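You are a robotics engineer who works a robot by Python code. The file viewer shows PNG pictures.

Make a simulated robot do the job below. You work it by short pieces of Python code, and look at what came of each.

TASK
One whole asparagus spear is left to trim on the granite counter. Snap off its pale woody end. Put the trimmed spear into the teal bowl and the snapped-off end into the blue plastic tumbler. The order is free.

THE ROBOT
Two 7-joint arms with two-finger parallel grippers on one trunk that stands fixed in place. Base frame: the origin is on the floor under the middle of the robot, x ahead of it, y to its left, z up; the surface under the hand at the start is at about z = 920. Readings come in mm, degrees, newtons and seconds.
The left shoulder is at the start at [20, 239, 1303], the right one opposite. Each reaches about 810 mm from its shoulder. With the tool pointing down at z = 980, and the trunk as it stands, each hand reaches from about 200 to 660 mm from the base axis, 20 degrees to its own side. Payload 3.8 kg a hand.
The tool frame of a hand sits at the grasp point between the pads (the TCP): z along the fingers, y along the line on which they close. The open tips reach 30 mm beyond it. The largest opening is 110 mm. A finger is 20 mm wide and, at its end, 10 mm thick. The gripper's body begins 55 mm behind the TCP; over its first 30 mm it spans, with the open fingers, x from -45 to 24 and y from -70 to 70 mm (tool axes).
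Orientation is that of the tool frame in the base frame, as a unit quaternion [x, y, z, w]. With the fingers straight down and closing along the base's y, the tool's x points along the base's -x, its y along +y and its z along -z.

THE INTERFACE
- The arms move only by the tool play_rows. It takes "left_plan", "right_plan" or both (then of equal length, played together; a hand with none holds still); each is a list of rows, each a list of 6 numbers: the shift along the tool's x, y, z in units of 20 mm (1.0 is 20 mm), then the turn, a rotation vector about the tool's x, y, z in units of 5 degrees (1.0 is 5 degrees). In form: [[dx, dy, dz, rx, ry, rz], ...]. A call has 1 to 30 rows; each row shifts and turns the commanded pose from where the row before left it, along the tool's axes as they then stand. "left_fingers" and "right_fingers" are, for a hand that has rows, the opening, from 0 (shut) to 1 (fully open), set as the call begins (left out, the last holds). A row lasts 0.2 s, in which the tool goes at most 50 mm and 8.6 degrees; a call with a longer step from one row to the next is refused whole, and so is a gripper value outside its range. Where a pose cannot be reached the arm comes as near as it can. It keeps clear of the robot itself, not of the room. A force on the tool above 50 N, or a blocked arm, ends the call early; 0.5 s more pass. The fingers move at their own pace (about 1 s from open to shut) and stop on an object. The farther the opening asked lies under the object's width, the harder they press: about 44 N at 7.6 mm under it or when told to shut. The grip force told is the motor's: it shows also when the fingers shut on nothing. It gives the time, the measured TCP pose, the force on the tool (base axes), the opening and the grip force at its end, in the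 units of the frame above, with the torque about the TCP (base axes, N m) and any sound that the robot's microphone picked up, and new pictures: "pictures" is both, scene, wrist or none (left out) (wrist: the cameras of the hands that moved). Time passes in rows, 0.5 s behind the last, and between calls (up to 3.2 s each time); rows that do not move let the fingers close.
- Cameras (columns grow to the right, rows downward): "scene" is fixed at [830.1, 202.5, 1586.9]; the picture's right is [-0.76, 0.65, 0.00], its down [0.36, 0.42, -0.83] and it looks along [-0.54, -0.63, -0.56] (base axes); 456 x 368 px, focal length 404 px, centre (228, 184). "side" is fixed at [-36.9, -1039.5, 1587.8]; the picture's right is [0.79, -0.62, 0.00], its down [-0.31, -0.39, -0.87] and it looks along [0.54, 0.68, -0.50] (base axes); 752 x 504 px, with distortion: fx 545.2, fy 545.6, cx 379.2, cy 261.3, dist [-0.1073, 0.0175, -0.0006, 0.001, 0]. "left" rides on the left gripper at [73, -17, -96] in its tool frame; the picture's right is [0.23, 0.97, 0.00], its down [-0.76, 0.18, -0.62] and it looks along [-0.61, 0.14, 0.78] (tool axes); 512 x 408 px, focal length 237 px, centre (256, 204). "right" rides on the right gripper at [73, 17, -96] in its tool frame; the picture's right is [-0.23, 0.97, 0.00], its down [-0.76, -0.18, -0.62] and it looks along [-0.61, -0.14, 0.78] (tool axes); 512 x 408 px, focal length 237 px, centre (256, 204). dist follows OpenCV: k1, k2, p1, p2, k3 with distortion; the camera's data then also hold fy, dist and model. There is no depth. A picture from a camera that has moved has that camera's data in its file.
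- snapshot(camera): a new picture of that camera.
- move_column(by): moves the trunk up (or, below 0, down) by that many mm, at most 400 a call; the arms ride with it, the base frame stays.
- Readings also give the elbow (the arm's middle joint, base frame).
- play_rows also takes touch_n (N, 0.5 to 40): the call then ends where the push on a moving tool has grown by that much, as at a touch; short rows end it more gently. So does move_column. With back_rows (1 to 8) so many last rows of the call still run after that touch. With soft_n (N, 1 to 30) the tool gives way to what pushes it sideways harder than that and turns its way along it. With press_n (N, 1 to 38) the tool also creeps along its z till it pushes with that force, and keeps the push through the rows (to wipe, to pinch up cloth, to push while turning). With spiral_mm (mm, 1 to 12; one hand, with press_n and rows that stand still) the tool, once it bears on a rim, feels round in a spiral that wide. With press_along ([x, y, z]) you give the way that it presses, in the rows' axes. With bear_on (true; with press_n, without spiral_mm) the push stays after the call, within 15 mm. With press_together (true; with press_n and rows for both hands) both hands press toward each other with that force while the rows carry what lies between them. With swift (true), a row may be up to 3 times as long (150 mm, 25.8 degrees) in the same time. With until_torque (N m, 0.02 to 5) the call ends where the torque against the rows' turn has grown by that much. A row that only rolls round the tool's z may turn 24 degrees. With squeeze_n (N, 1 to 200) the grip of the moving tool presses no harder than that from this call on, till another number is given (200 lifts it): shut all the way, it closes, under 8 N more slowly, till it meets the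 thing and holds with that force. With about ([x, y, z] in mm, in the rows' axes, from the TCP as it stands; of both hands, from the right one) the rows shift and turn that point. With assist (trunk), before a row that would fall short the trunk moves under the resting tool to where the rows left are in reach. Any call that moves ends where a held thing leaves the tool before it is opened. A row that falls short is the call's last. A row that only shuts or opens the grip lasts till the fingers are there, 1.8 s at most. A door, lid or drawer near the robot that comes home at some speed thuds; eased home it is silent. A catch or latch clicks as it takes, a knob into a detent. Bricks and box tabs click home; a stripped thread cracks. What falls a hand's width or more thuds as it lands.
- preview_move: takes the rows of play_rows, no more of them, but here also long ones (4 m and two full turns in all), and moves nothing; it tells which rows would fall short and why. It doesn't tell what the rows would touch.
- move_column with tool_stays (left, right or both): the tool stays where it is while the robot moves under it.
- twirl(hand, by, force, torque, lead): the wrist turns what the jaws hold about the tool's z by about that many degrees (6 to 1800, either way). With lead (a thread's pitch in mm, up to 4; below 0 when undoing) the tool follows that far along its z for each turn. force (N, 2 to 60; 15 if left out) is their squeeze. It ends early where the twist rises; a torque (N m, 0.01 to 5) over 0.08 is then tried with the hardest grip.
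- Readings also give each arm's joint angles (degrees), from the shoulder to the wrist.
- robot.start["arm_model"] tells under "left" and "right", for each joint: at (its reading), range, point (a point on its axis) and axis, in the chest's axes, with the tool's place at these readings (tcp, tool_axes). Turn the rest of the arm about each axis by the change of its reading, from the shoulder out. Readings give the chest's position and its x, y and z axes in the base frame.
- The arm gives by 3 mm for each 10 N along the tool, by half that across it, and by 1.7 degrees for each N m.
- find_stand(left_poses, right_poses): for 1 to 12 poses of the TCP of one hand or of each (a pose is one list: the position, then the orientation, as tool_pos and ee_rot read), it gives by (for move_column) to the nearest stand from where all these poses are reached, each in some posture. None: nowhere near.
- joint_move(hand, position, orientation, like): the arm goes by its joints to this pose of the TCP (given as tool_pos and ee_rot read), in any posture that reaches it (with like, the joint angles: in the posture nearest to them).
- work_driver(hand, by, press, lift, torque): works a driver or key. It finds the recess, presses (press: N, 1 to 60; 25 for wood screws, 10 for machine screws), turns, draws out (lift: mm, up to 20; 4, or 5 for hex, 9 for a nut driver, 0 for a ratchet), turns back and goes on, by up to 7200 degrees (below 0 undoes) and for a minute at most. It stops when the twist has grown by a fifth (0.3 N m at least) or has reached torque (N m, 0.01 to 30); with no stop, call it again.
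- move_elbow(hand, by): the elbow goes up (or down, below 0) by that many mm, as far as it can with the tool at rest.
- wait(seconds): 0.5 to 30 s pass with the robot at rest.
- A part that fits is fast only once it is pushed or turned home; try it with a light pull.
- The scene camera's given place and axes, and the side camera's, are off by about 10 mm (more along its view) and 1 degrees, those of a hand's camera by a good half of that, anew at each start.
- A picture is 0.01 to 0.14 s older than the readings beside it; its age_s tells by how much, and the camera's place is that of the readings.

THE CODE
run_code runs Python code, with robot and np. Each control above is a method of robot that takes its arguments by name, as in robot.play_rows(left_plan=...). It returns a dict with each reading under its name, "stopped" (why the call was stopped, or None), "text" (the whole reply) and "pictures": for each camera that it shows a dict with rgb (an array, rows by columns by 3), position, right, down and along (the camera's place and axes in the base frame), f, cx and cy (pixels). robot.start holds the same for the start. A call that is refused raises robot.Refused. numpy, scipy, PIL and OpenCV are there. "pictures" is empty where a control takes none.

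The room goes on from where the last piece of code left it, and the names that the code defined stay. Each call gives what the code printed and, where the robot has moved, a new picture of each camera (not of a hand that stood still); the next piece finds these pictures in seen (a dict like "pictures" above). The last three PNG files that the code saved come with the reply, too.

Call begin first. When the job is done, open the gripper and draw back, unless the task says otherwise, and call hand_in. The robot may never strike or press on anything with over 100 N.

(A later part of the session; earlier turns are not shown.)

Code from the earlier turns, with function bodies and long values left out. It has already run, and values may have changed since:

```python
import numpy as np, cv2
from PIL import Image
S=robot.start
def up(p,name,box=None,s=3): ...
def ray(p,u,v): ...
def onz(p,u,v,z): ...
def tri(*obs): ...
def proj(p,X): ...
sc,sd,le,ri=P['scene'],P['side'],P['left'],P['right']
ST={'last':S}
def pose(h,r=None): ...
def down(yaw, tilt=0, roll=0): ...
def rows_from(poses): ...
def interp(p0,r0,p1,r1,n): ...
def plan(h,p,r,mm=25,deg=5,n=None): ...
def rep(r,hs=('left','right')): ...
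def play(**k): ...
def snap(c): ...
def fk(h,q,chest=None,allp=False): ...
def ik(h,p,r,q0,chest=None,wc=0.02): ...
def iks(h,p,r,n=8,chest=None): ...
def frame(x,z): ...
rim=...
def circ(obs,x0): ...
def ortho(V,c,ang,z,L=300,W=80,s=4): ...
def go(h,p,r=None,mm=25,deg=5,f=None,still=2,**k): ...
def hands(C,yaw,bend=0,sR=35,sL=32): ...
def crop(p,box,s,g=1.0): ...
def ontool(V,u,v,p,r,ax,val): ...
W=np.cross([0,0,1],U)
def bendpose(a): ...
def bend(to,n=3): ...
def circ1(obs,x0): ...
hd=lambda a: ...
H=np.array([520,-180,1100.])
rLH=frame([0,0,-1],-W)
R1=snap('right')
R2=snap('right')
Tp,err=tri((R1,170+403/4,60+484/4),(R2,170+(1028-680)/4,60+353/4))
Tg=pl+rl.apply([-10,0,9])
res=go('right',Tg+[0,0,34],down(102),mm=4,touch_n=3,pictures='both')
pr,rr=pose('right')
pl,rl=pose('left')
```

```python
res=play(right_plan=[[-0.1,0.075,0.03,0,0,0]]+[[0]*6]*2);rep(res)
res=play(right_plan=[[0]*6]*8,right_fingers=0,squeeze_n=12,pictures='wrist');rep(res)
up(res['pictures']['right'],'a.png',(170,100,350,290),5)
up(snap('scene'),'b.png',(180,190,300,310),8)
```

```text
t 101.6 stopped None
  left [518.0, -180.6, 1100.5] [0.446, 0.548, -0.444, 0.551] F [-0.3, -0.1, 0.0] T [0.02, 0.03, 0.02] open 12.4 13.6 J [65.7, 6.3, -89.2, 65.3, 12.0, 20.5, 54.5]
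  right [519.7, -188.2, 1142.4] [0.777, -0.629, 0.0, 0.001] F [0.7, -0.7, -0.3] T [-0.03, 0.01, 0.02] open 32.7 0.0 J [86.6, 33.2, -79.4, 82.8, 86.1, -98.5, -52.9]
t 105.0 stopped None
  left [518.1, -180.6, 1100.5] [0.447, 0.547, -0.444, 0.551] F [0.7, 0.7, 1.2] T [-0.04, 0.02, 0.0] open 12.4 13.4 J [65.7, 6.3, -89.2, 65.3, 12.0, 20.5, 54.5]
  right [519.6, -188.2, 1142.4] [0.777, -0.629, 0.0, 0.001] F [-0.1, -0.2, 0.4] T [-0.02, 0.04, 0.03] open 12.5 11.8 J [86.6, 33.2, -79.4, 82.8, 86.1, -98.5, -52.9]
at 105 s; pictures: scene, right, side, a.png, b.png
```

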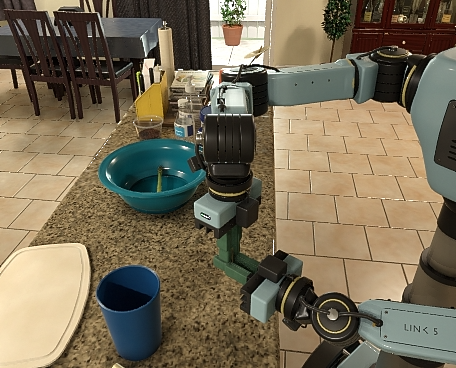

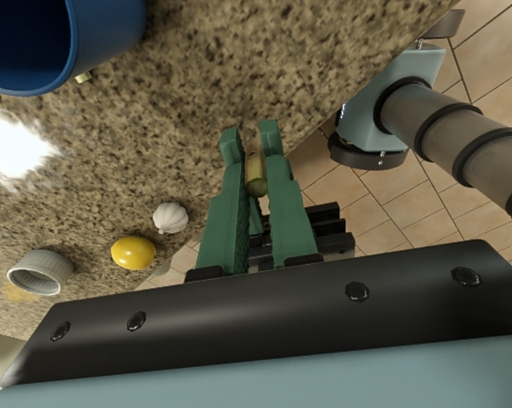

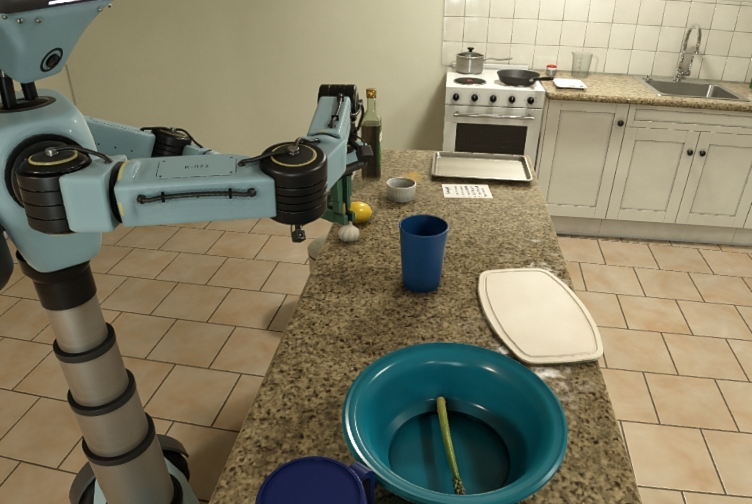

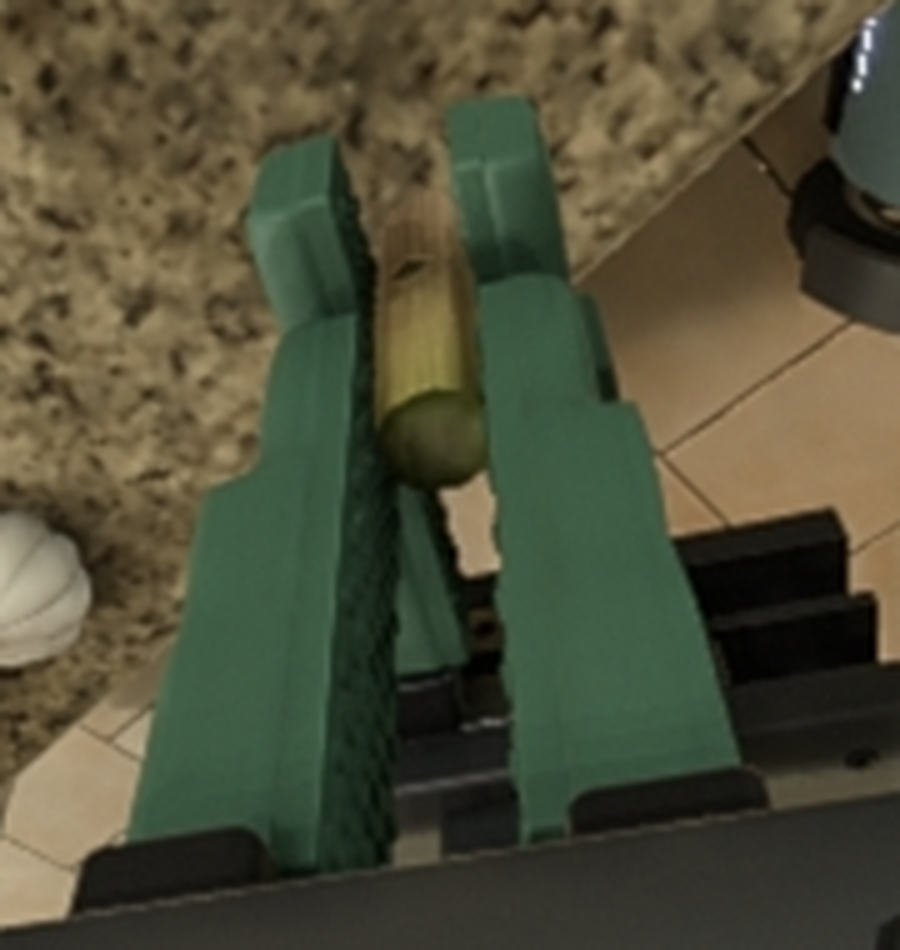

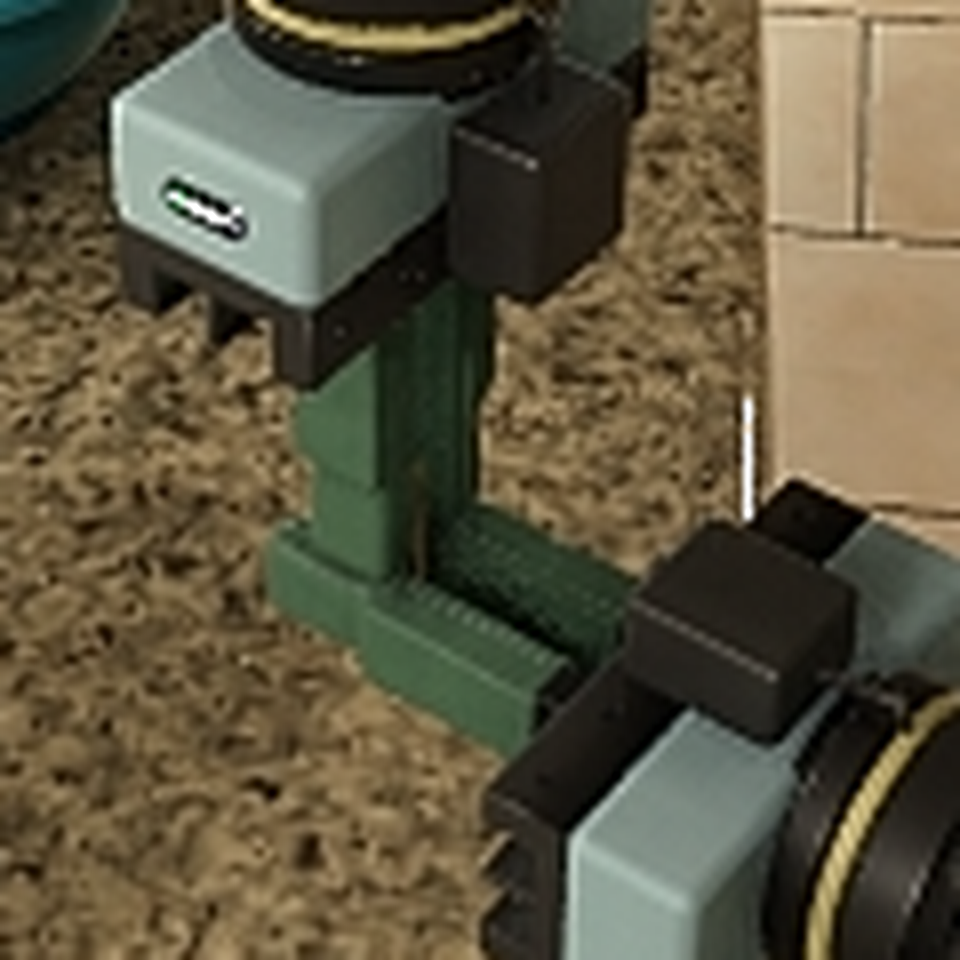

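```python
res=play(left_plan=[[0]*6]*4,left_fingers=0.4);rep(res)
pl,rl=pose('left')
res=go('left',pl+[0,0,-8]+25*W,rl,mm=6)
res=go('left',pl+150*W+[-20,0,30],rl,mm=15);rep(res,('right',))
up(snap('right'),'a.png',(170,100,350,290),5)
up(snap('scene'),'b.png',(180,190,300,310),8)
```

```text
t 106.4 stopped None
  left [518.1, -180.6, 1100.5] [0.447, 0.547, -0.444, 0.551] F [0.2, 1.0, -0.4] T [-0.06, -0.01, 0.01] open 44.7 0.0 J [65.7, 6.3, -89.2, 65.3, 12.0, 20.5, 54.5]
  right [519.7, -188.2, 1142.4] [0.777, -0.629, 0.0, 0.001] F [0.8, 0.4, 0.4] T [0.01, -0.03, 0.0] open 12.5 12.8 J [86.6, 33.2, -79.4, 82.8, 86.1, -98.4, -52.9]
t 107.9 stopped None
  left [514.5, -154.4, 1090.1] [0.447, 0.548, -0.444, 0.55] F [-0.4, 0.4, -0.3] T [0.0, 0.02, 0.01] open 44.7 0.0 J [64.3, 10.9, -88.9, 69.7, 11.6, 20.7, 53.6]
t 110.5 stopped None
  left [466.8, -35.9, 1133.6] [0.446, 0.548, -0.443, 0.551] F [0.1, 0.3, -0.1] T [0.03, -0.01, -0.02] open 44.7 0.1 J [66.4, 35.4, -88.5, 98.3, 12.4, 16.4, 55.2]
t 110.5 stopped None
  right [519.8, -188.4, 1142.3] [0.777, -0.629, 0.0, 0.001] F [0.8, 0.7, -0.5] T [0.02, 0.02, 0.0] open 12.5 12.5 J [86.6, 33.2, -79.4, 82.8, 86.1, -98.5, -52.9]
at 110 s; pictures: scene, left, side, a.png, b.png
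```

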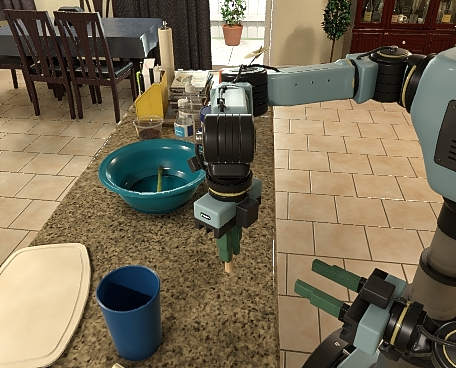

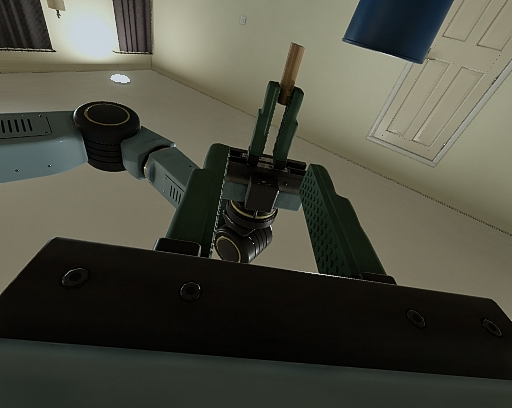

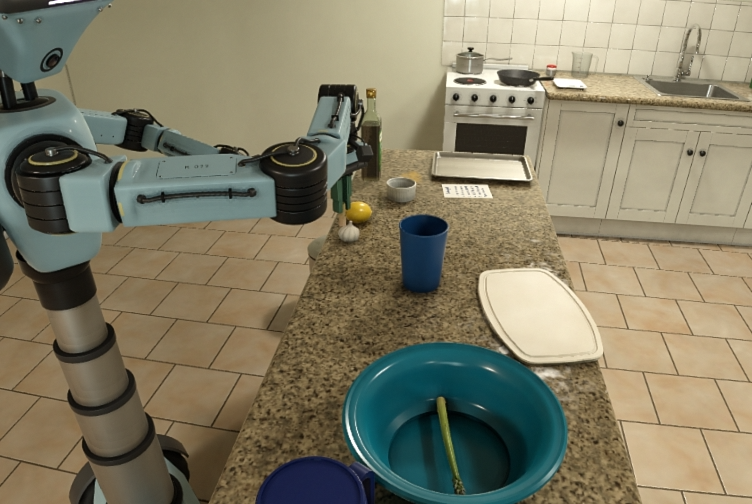

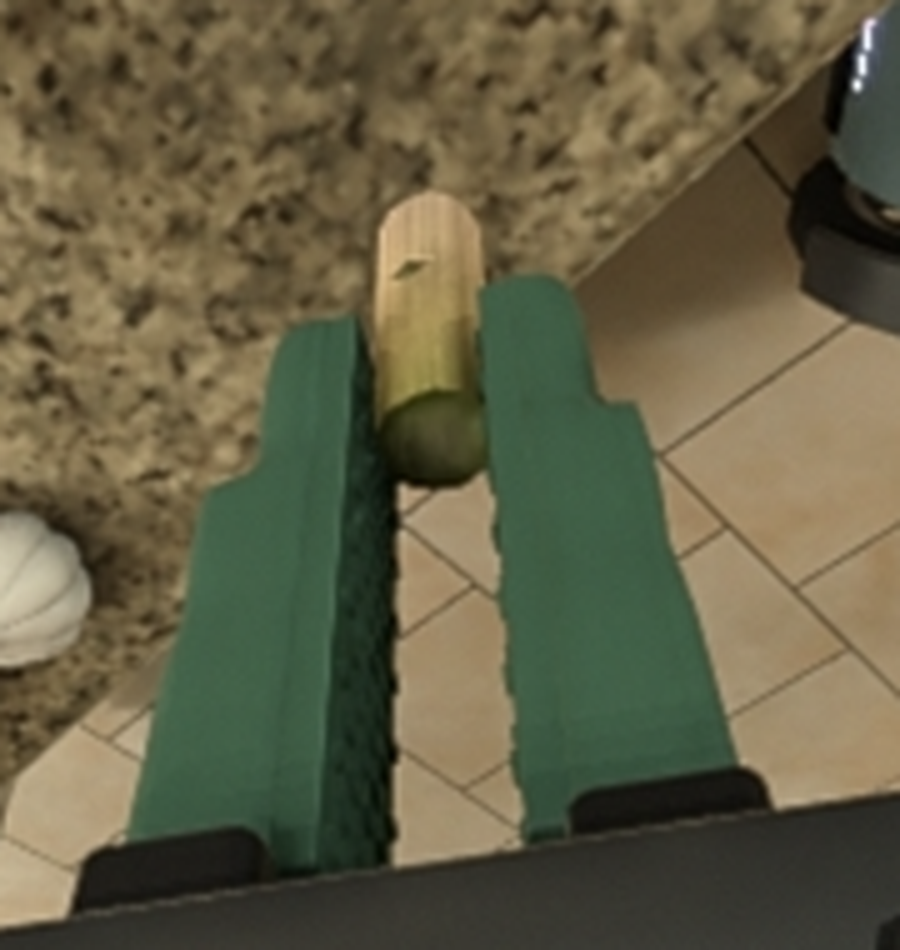

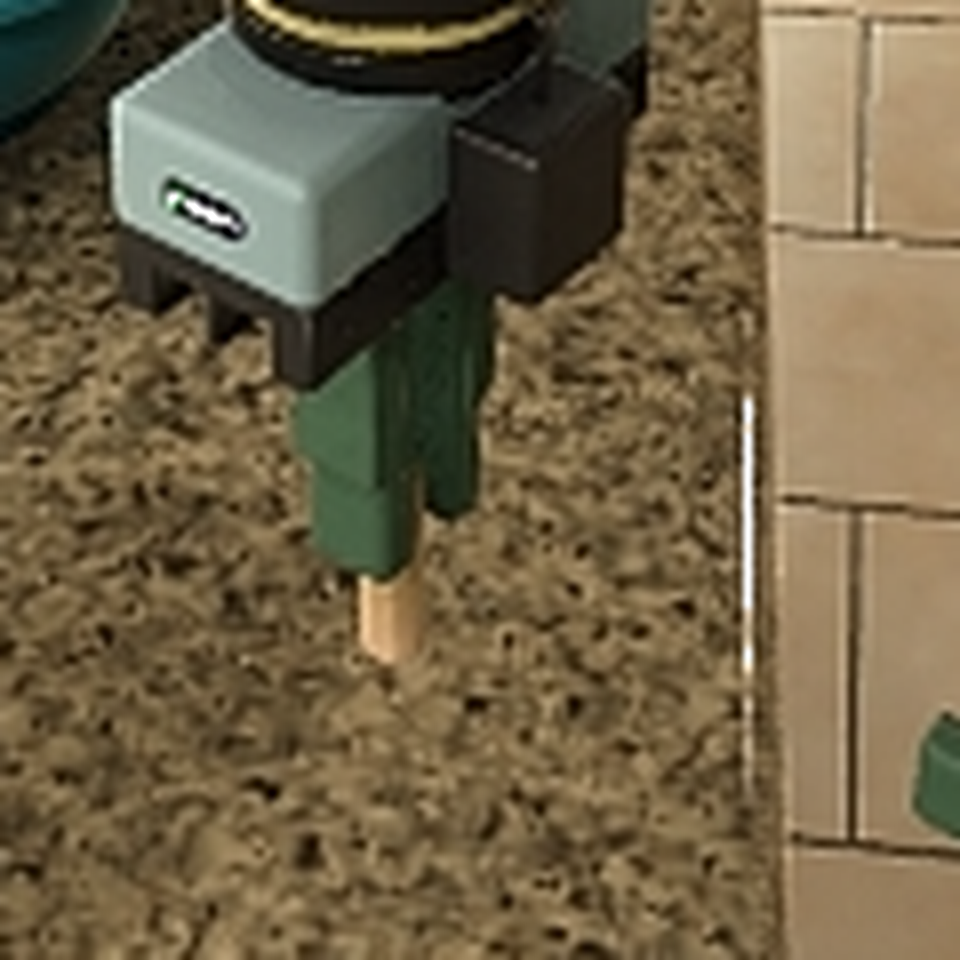

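```python
res=go('right',[540,-260,1175],down(0,-10),mm=15,deg=5)
C1=snap('right')
rt=down(0,-18)
print(robot.preview_move(right_plan=plan('right',[640,-277,1170],rt,15,4))['text'])
res=go('right',[640,-277,1170],rt,mm=12,deg=4)
C2=snap('right');up(C2,'a.png',None,2);up(C1,'b.png',None,2)
```

```text
t 115.2 stopped None
  right [539.4, -259.2, 1176.1] [-0.005, 0.996, 0.0, 0.089] F [-0.8, -0.1, -0.5] T [-0.02, 0.0, 0.01] open 12.5 12.4 J [84.1, 43.0, -72.1, 87.7, 77.9, -96.0, 41.8]
every row is in reach
t 117.8 stopped None
  right [641.0, -277.9, 1169.6] [0.002, 0.988, -0.003, 0.158] F [0.4, 0.9, -0.4] T [-0.03, 0.0, -0.02] open 12.5 12.4 J [86.3, 31.9, -72.3, 60.7, 70.9, -86.1, 26.8]
at 118 s; pictures: scene, right, left, side, a.png, b.png
```

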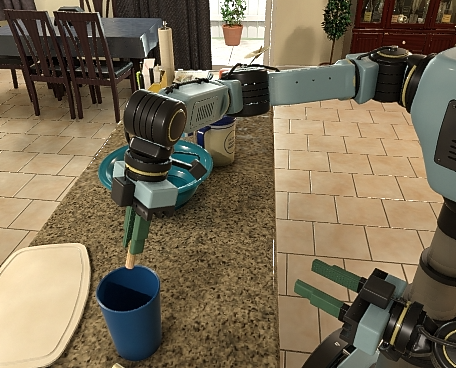

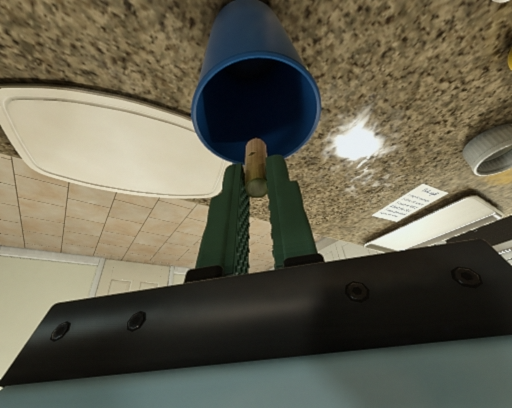

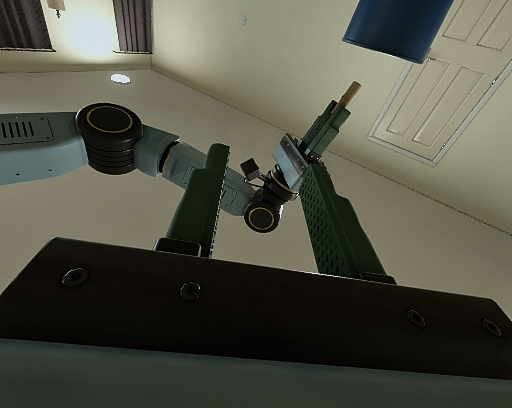

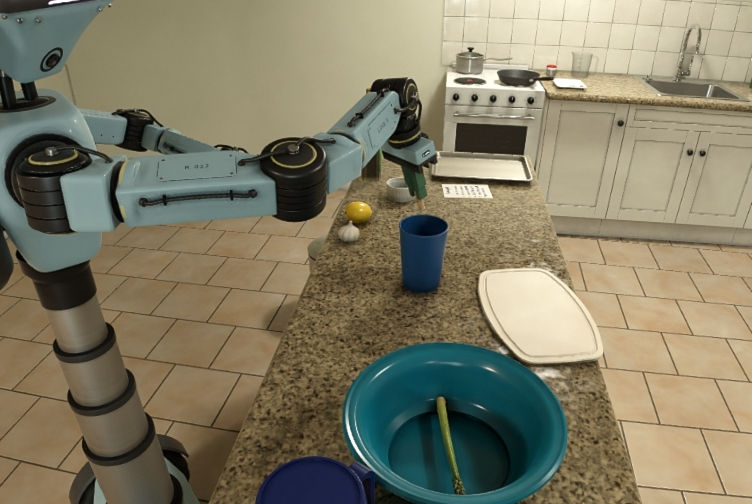

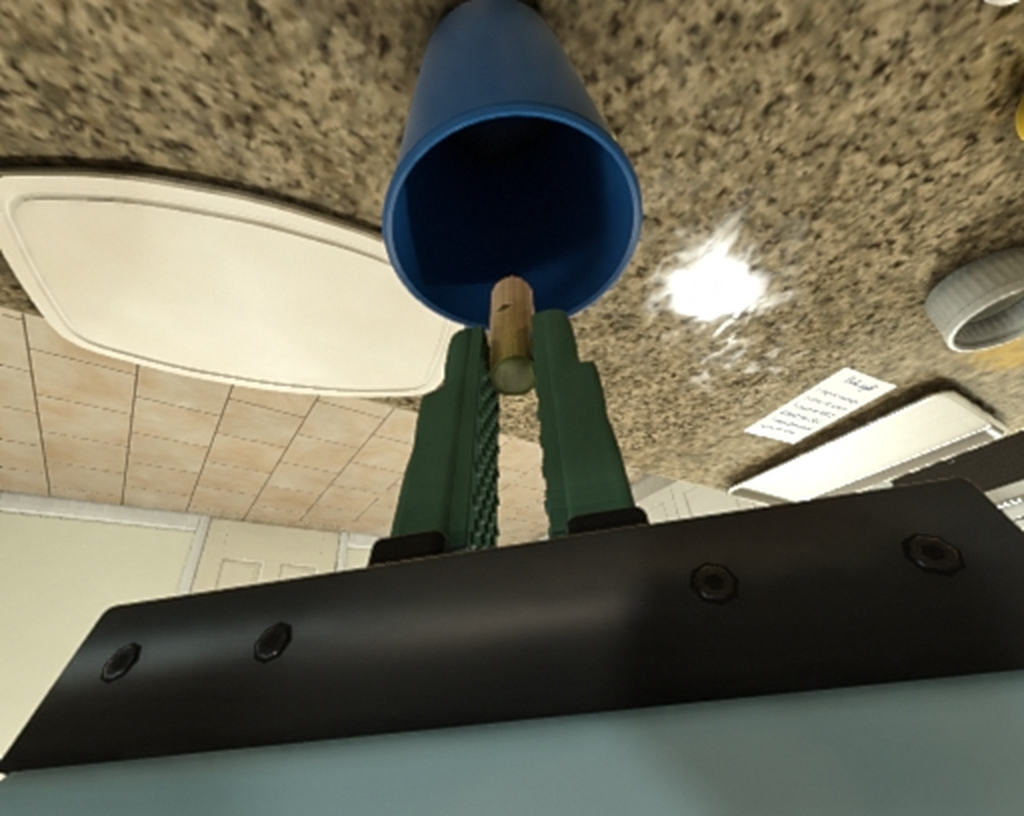

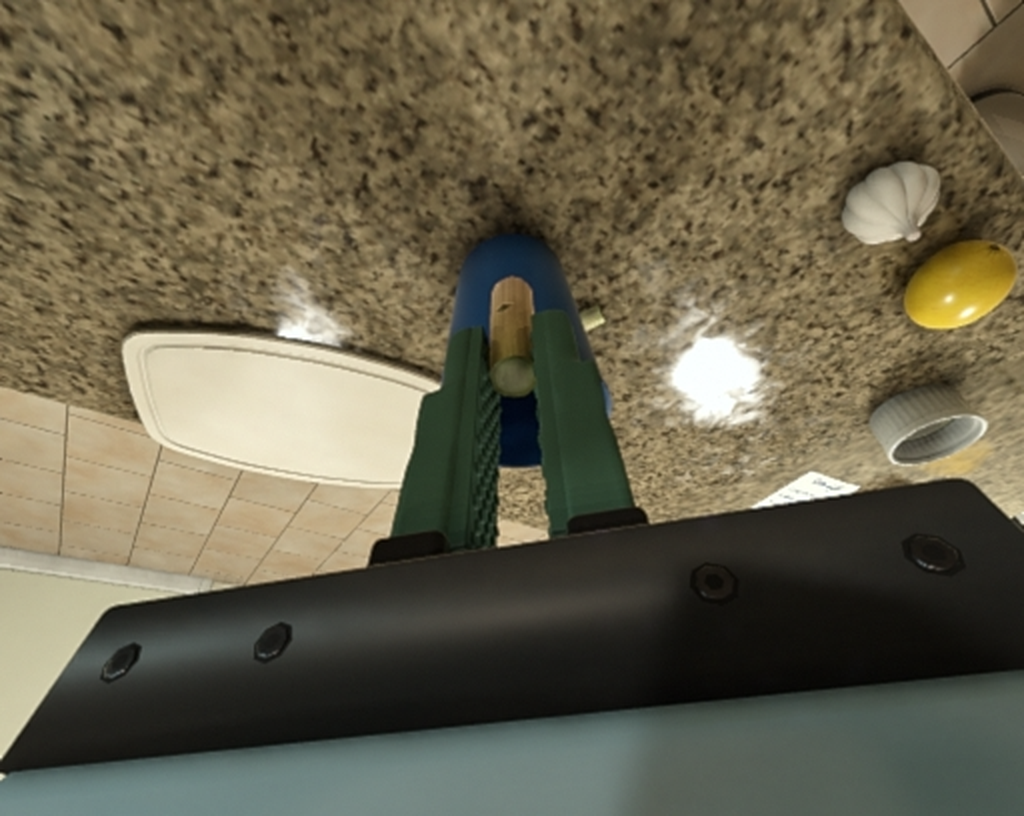

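```python
rimC=(C2,[(383,225),(642,210),(515,103),(420,140),(605,135),(410,290),(610,285),(455,320)])
print(circ([rimC,rim['V3'],rim['V2']],[670,-275,1070,50]))
print(circ([rimC,(R2,[(2,100),(100,150),(160,158),(210,125),(228,50)])],[670,-275,1070,50]))
cx,cy,cz,cr=circ([rimC,rim['V3'],rim['V2']],[670,-275,1070,50])[0]
res=go('right',[cx-12,cy,1100],rt,mm=7,touch_n=2.5,pictures='both')
up(res['pictures']['right'],'a.png',None,2);up(snap('scene'),'b.png',(70,190,220,368),5);up(snap('side'),'c.png',(360,130,490,300),5)
```

```text
(array([ 666.7, -277.5, 1073.8,   51.7]), array([ 0.8,  0.4,  1.9,  1.9,  1. , -0.1, -1.3, -0.9, -0.6,  0.6, -1.1,
        0.6, -1.6,  0.8,  0.9,  0.1, -0. , -0.7, -2.1,  1.8, -2.5]))
(array([ 687. , -280.8, 1046.8,   60. ]), array([ 0.4,  1.4,  2.5,  2. ,  1.8, -0.7, -0.7, -1.4,  2.8, -1. , -0.6,
       -2.5, -4.1]))
t 121.2 stopped None
  right [654.3, -277.3, 1101.1] [-0.002, 0.988, 0.0, 0.154] F [-0.5, -0.1, 0.2] T [0.03, 0.01, 0.02] open 12.5 11.9 J [80.7, 29.3, -74.1, 54.9, 69.7, -78.2, 24.2]
at 121 s; pictures: scene, right, side, a.png, b.png, c.png
```

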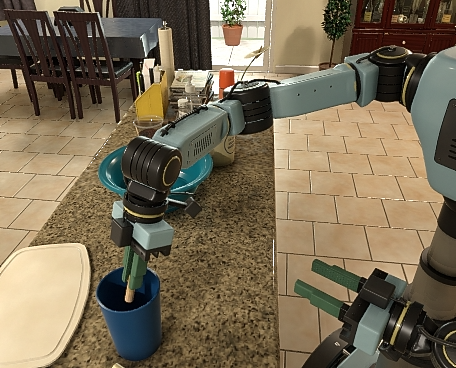

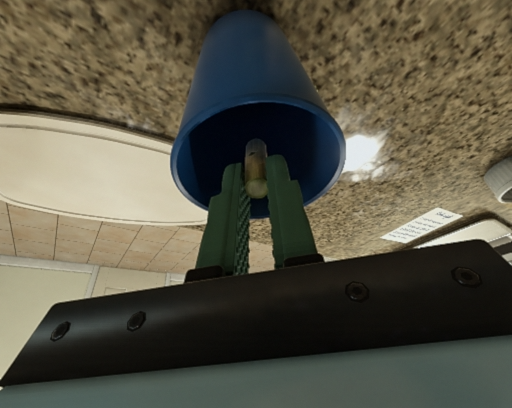

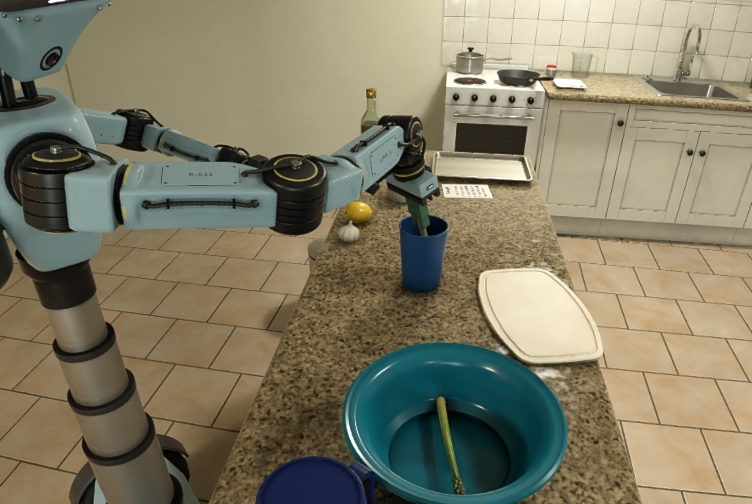

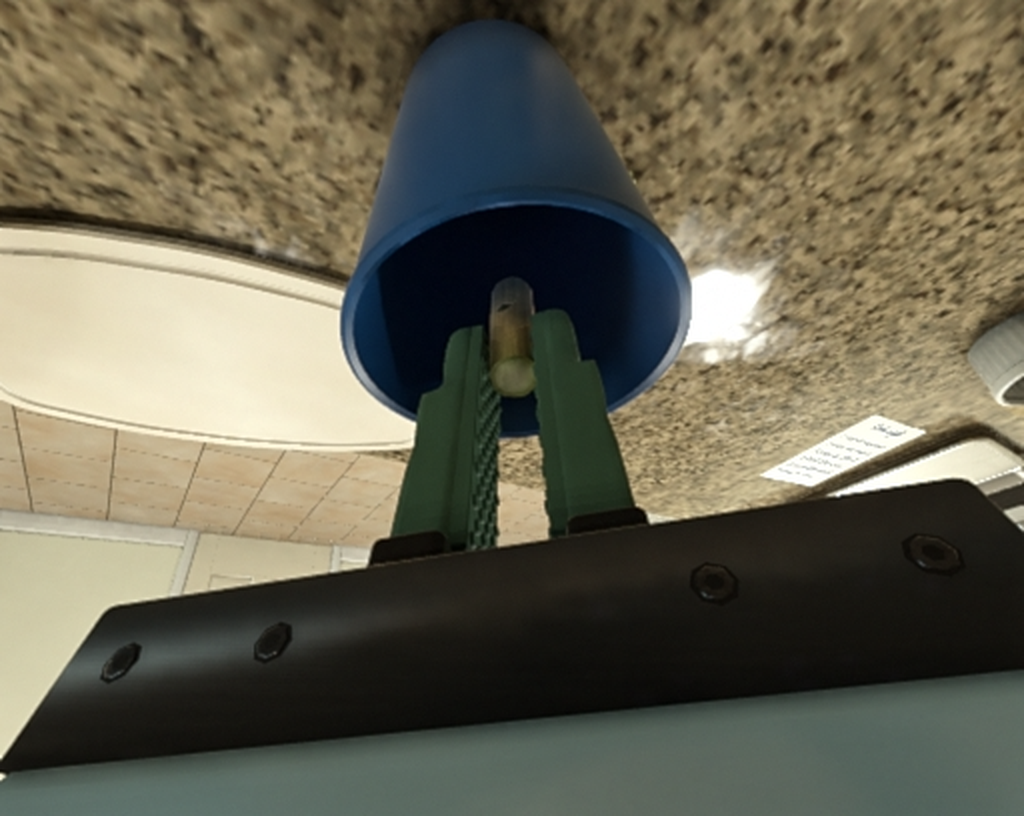

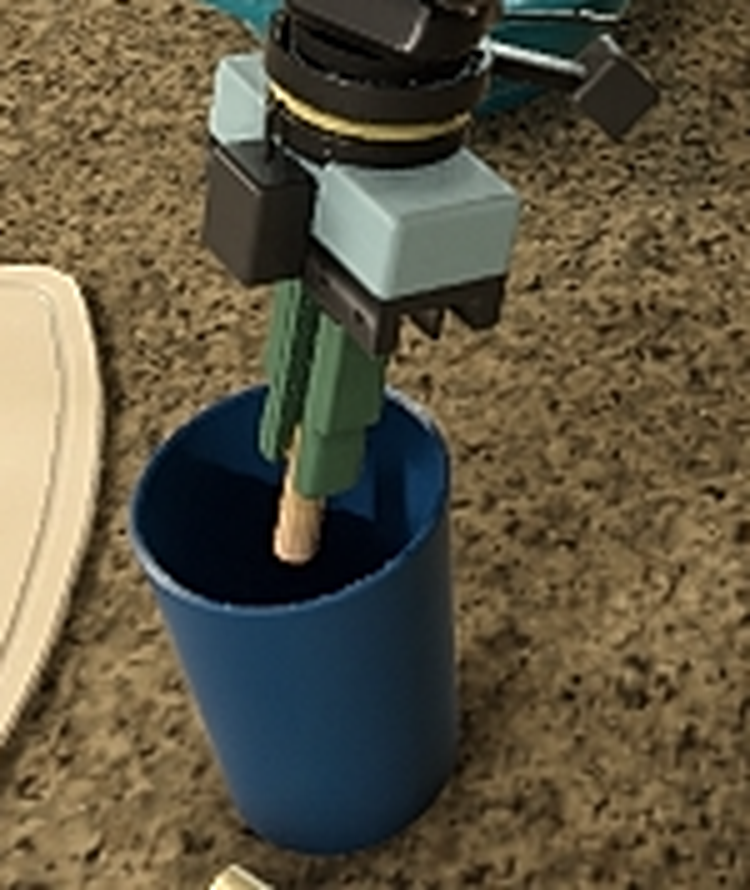

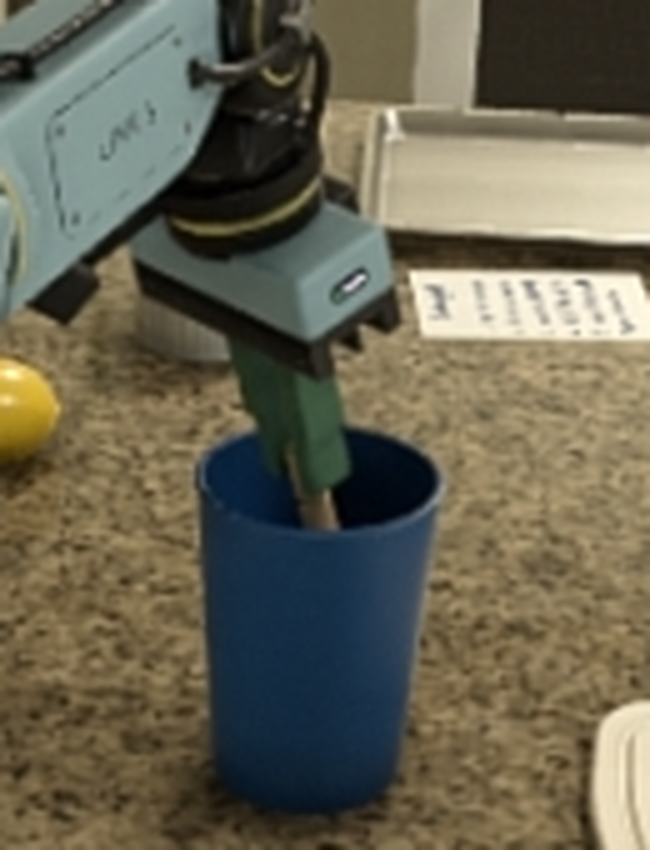

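```python
C3=res['pictures']['right']
rimD=(C3,[(341,325),(691,300),(520,188),(385,235),(630,208),(400,412),(640,395),(520,436)])
fit=circ([rimC,rimD,rim['V3']],[670,-275,1070,50]);print(fit)
cx,cy,cz,cr=fit[0]
res=go('right',[cx-3,cy,max(cz,1072)-30],rt,mm=5,touch_n=2.5,pictures='both')
up(snap('scene'),'b.png',(70,190,220,368),5);up(snap('side'),'c.png',(360,130,490,300),5)
```

```text
(array([ 667.7, -276.7, 1071.4,   52.8]), array([ 1.1, -0.8,  0.7,  1.3, -0.5,  0.6, -1.8, -0. , -0.7,  0.6,  1. ,
        0.8,  1.8, -0.9,  1.3, -0. , -0.5, -0.6, -2.1,  0.6, -2. , -0.5,
        1.3, -0.5]))
t 124.4 stopped None
  right [663.3, -277.9, 1042.0] [0.0, 0.988, 0.003, 0.156] F [0.0, 0.5, -0.3] T [0.0, 0.02, 0.05] open 12.5 12.5 J [75.9, 25.4, -73.8, 46.6, 68.0, -71.4, 20.8]
at 124 s; pictures: scene, right, side, b.png, c.png
```

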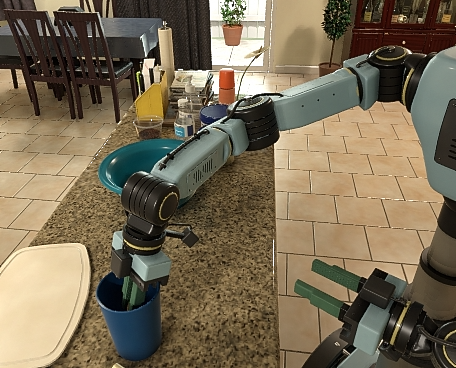

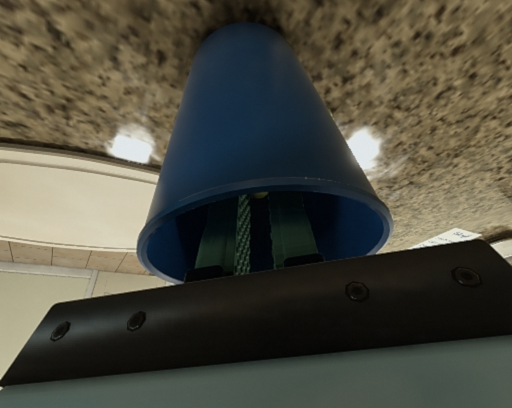

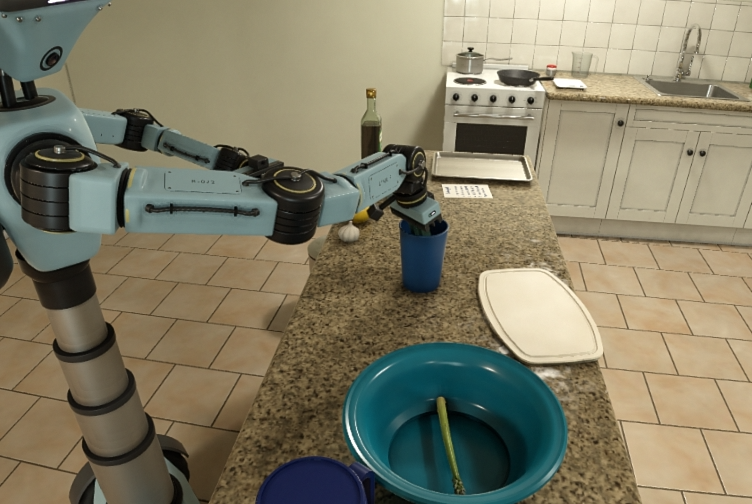

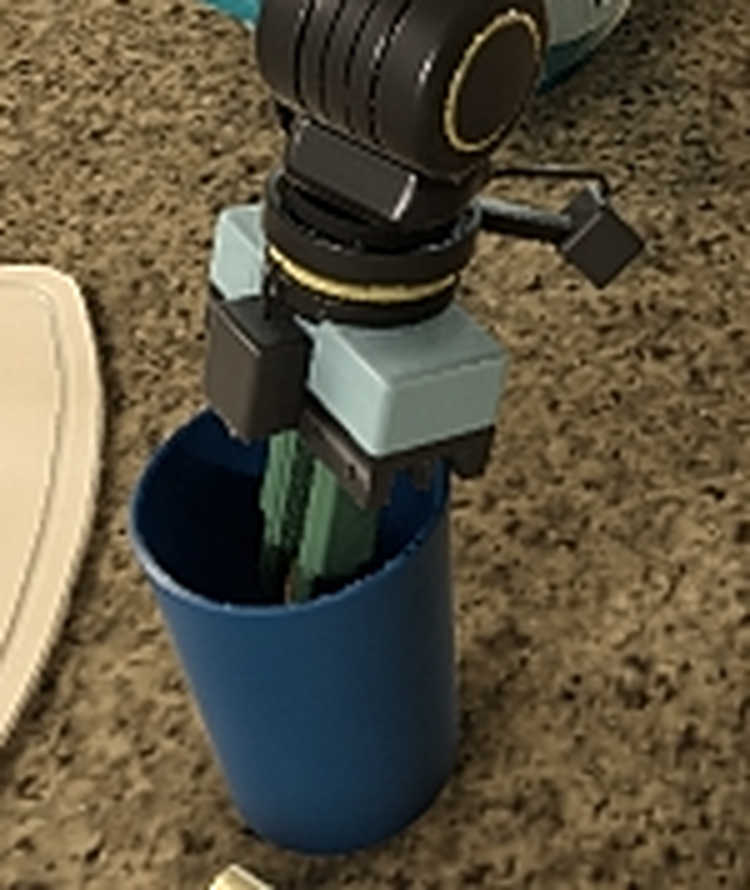

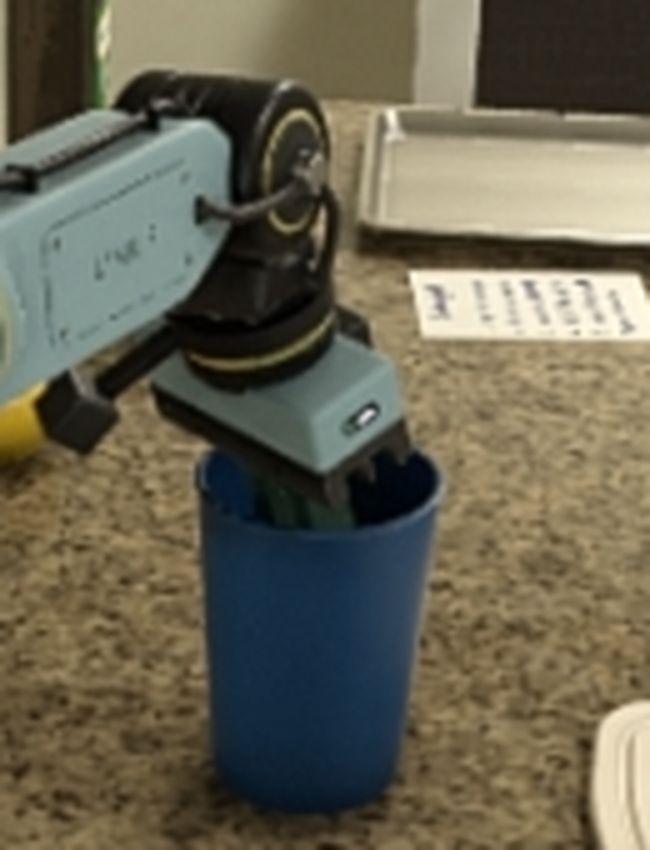

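```python
res=play(right_plan=[[0]*6]*6,right_fingers=0.22);rep(res,('right',));print([k for k in res if k not in S])
res=go('right',[cx-14,cy,1115],rt,mm=7,touch_n=3)
res=go('right',[cx-35,cy,1175],rt,mm=12)
rv=down(140,18)
tv=np.array([cx,cy,1270])-rv.apply([73,17,-96]);print(tv)
print(robot.preview_move(right_plan=plan('right',tv,rv,15,6))['text'])
```

```text
t 126.0 stopped None
  right [663.3, -277.9, 1042.0] [0.0, 0.988, 0.003, 0.156] F [-0.6, -0.8, -0.2] T [0.0, 0.02, -0.01] open 24.3 0.0 J [75.9, 25.4, -73.8, 46.7, 68.0, -71.4, 20.8]
['left_mean force', 'right_mean force', "right joints allow a turn about the tool's z of"]
t 129.5 stopped None
  right [655.0, -275.6, 1113.3] [0.0, 0.988, 0.003, 0.156] F [-0.3, 0.0, 0.5] T [-0.01, -0.01, 0.03] open 24.3 0.0 J [81.9, 29.1, -74.0, 54.8, 70.2, -79.1, 24.5]
t 131.3 stopped None
  right [632.5, -276.0, 1175.9] [-0.001, 0.988, -0.003, 0.157] F [-0.1, -0.3, 0.4] T [-0.02, 0.0, 0.01] open 24.3 0.0 J [86.3, 33.2, -71.9, 64.3, 71.0, -87.3, 28.6]
[ 648.16831766 -238.11904863 1156.14033385]
every row is in reach
at 131 s; pictures: scene, right, side
```

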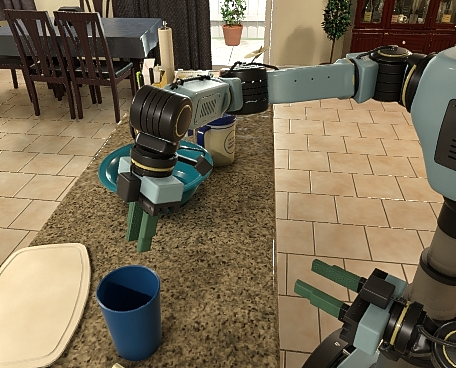

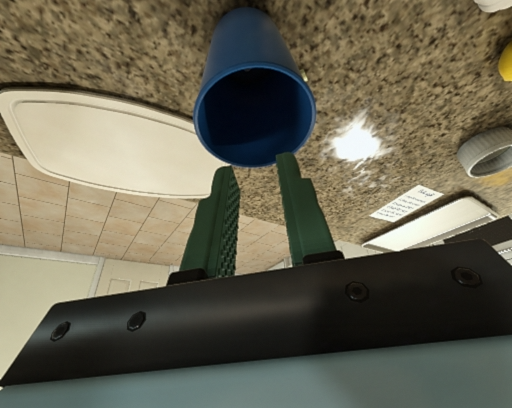

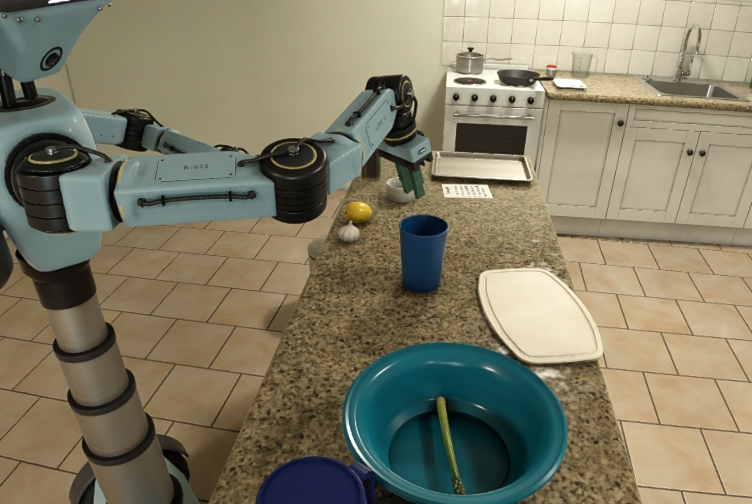

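```python
res=go('right',tv+[0,0,5],rv,mm=15,deg=6,f=0.6)
D=snap('right');up(D,'a.png',None,2)
c=proj(D,[cx,cy,930]).astype(int);print(c)
Image.fromarray(crop(D,(int(c[0])-80,max(0,int(c[1])-80),int(c[0])+80,int(c[1])+80),6,0.45)).save('b.png')
```

```text
t 136.5 stopped None
  right [647.7, -238.3, 1161.3] [0.927, -0.339, 0.149, 0.052] F [0.3, 0.0, 0.2] T [-0.03, -0.02, 0.0] open 65.9 0.1 J [91.6, 21.0, -86.2, 51.8, 71.4, -88.2, -109.4]
[273 113]
at 137 s; pictures: scene, right, side, a.png, b.png
```

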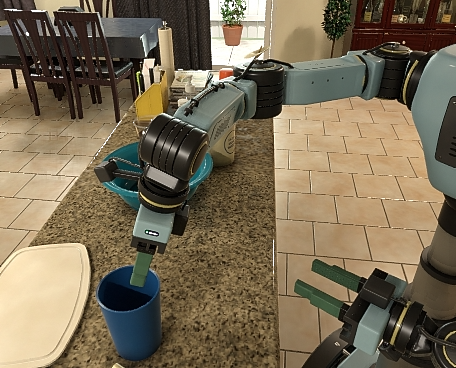

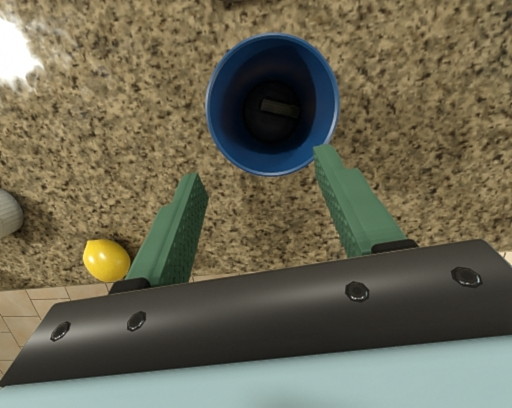

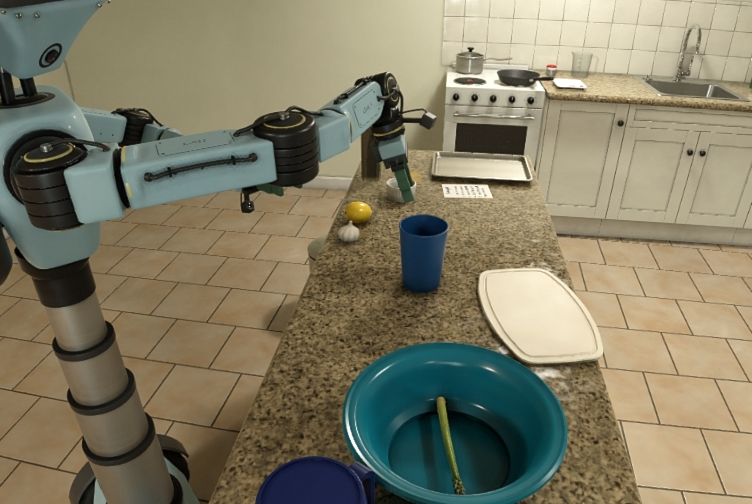

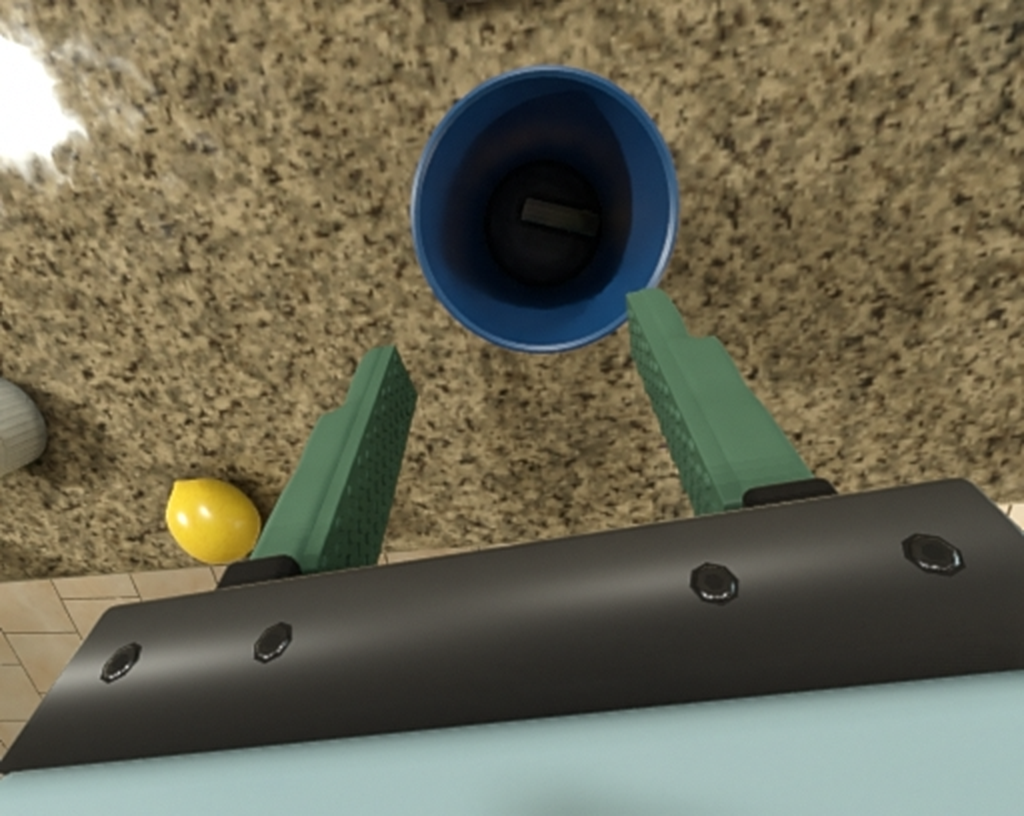

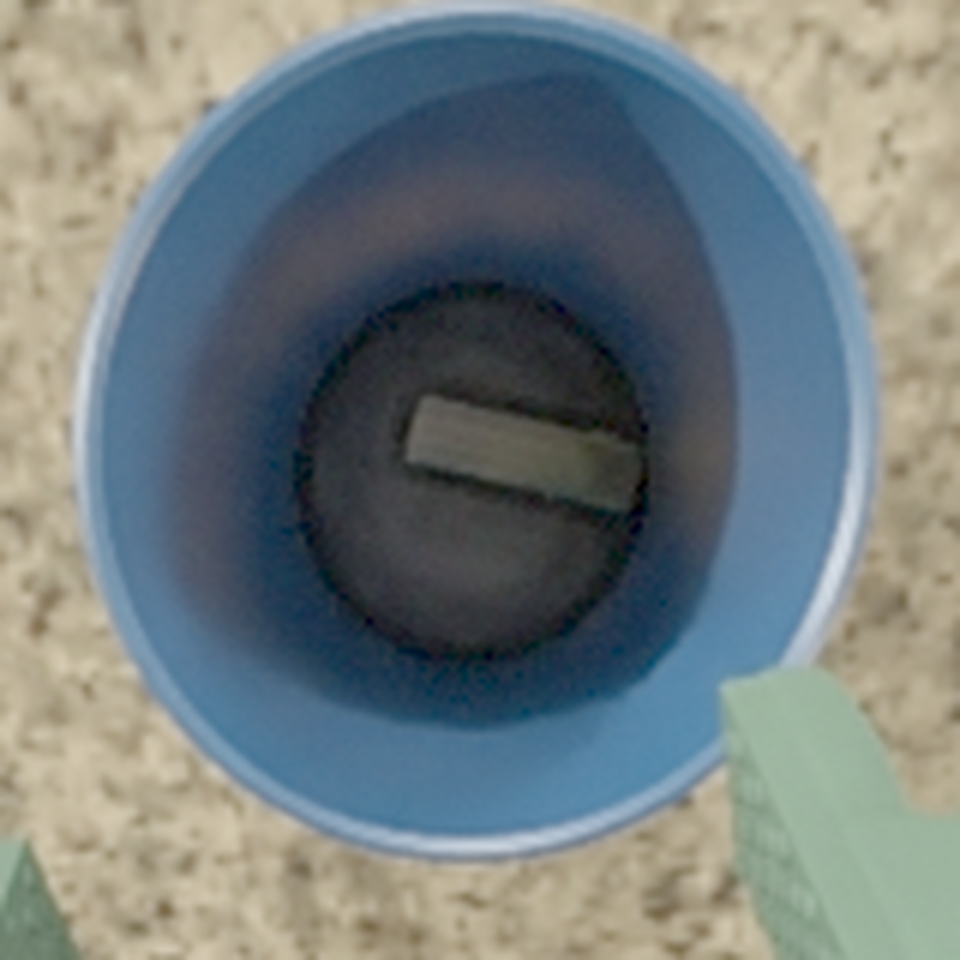

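```python
res=go('right',[560,-290,1220],down(90),mm=15,deg=6,f=1.0)
res=go('right',[400,-380,1220],down(30),mm=20,deg=6)
pl,rl=pose('left')
res=go('left',[420,60,1220],rl,mm=20,f=1.0)
ST['last']=robot.wait(seconds=2);rep(ST['last'])
E1=snap('scene');E2=snap('side')
Image.fromarray(np.hstack([crop(sc,(0,60,290,368),2),crop(E1,(0,60,290,368),2)])).save('a.png')
Image.fromarray(np.hstack([crop(sd,(250,130,620,504),2),crop(E2,(250,130,620,504),2)])).save('b.png')
```

```text
t 138.9 stopped None
  right [560.3, -288.6, 1219.7] [-0.707, 0.708, 0.0, -0.003] F [-0.1, 0.5, 0.3] T [-0.01, 0.01, 0.03] open 109.8 0.1 J [92.1, 35.7, -74.0, 65.8, 84.4, -106.6, -60.3]
t 141.4 stopped None
  right [397.9, -380.2, 1220.6] [-0.259, 0.966, 0.0, -0.001] F [-0.1, 0.3, -0.9] T [-0.05, 0.01, 0.0] open 109.8 0.0 J [96.9, 70.0, -78.3, 106.5, 97.6, -106.7, 7.8]
t 143.4 stopped None
  left [416.9, 58.7, 1221.1] [0.445, 0.55, -0.444, 0.55] F [0.6, 0.1, 0.2] T [-0.02, -0.04, 0.01] open 109.8 0.1 J [79.9, 57.0, -92.6, 119.2, 14.0, 16.4, 64.6]
t 145.4 stopped None
  left [416.9, 58.7, 1221.1] [0.446, 0.549, -0.444, 0.55] F [0.3, 0.4, -0.1] T [0.03, 0.01, 0.01] open 109.8 0.0 J [79.9, 57.0, -92.6, 119.1, 14.0, 16.5, 64.5]
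  right [397.8, -380.2, 1220.6] [-0.259, 0.966, 0.0, -0.001] F [0.7, 2.1, -0.3] T [0.02, 0.01, 0.0] open 109.8 0.1 J [96.9, 69.9, -78.3, 106.4, 97.6, -106.7, 7.7]
at 145 s; pictures: scene, right, left, side, a.png, b.png
```

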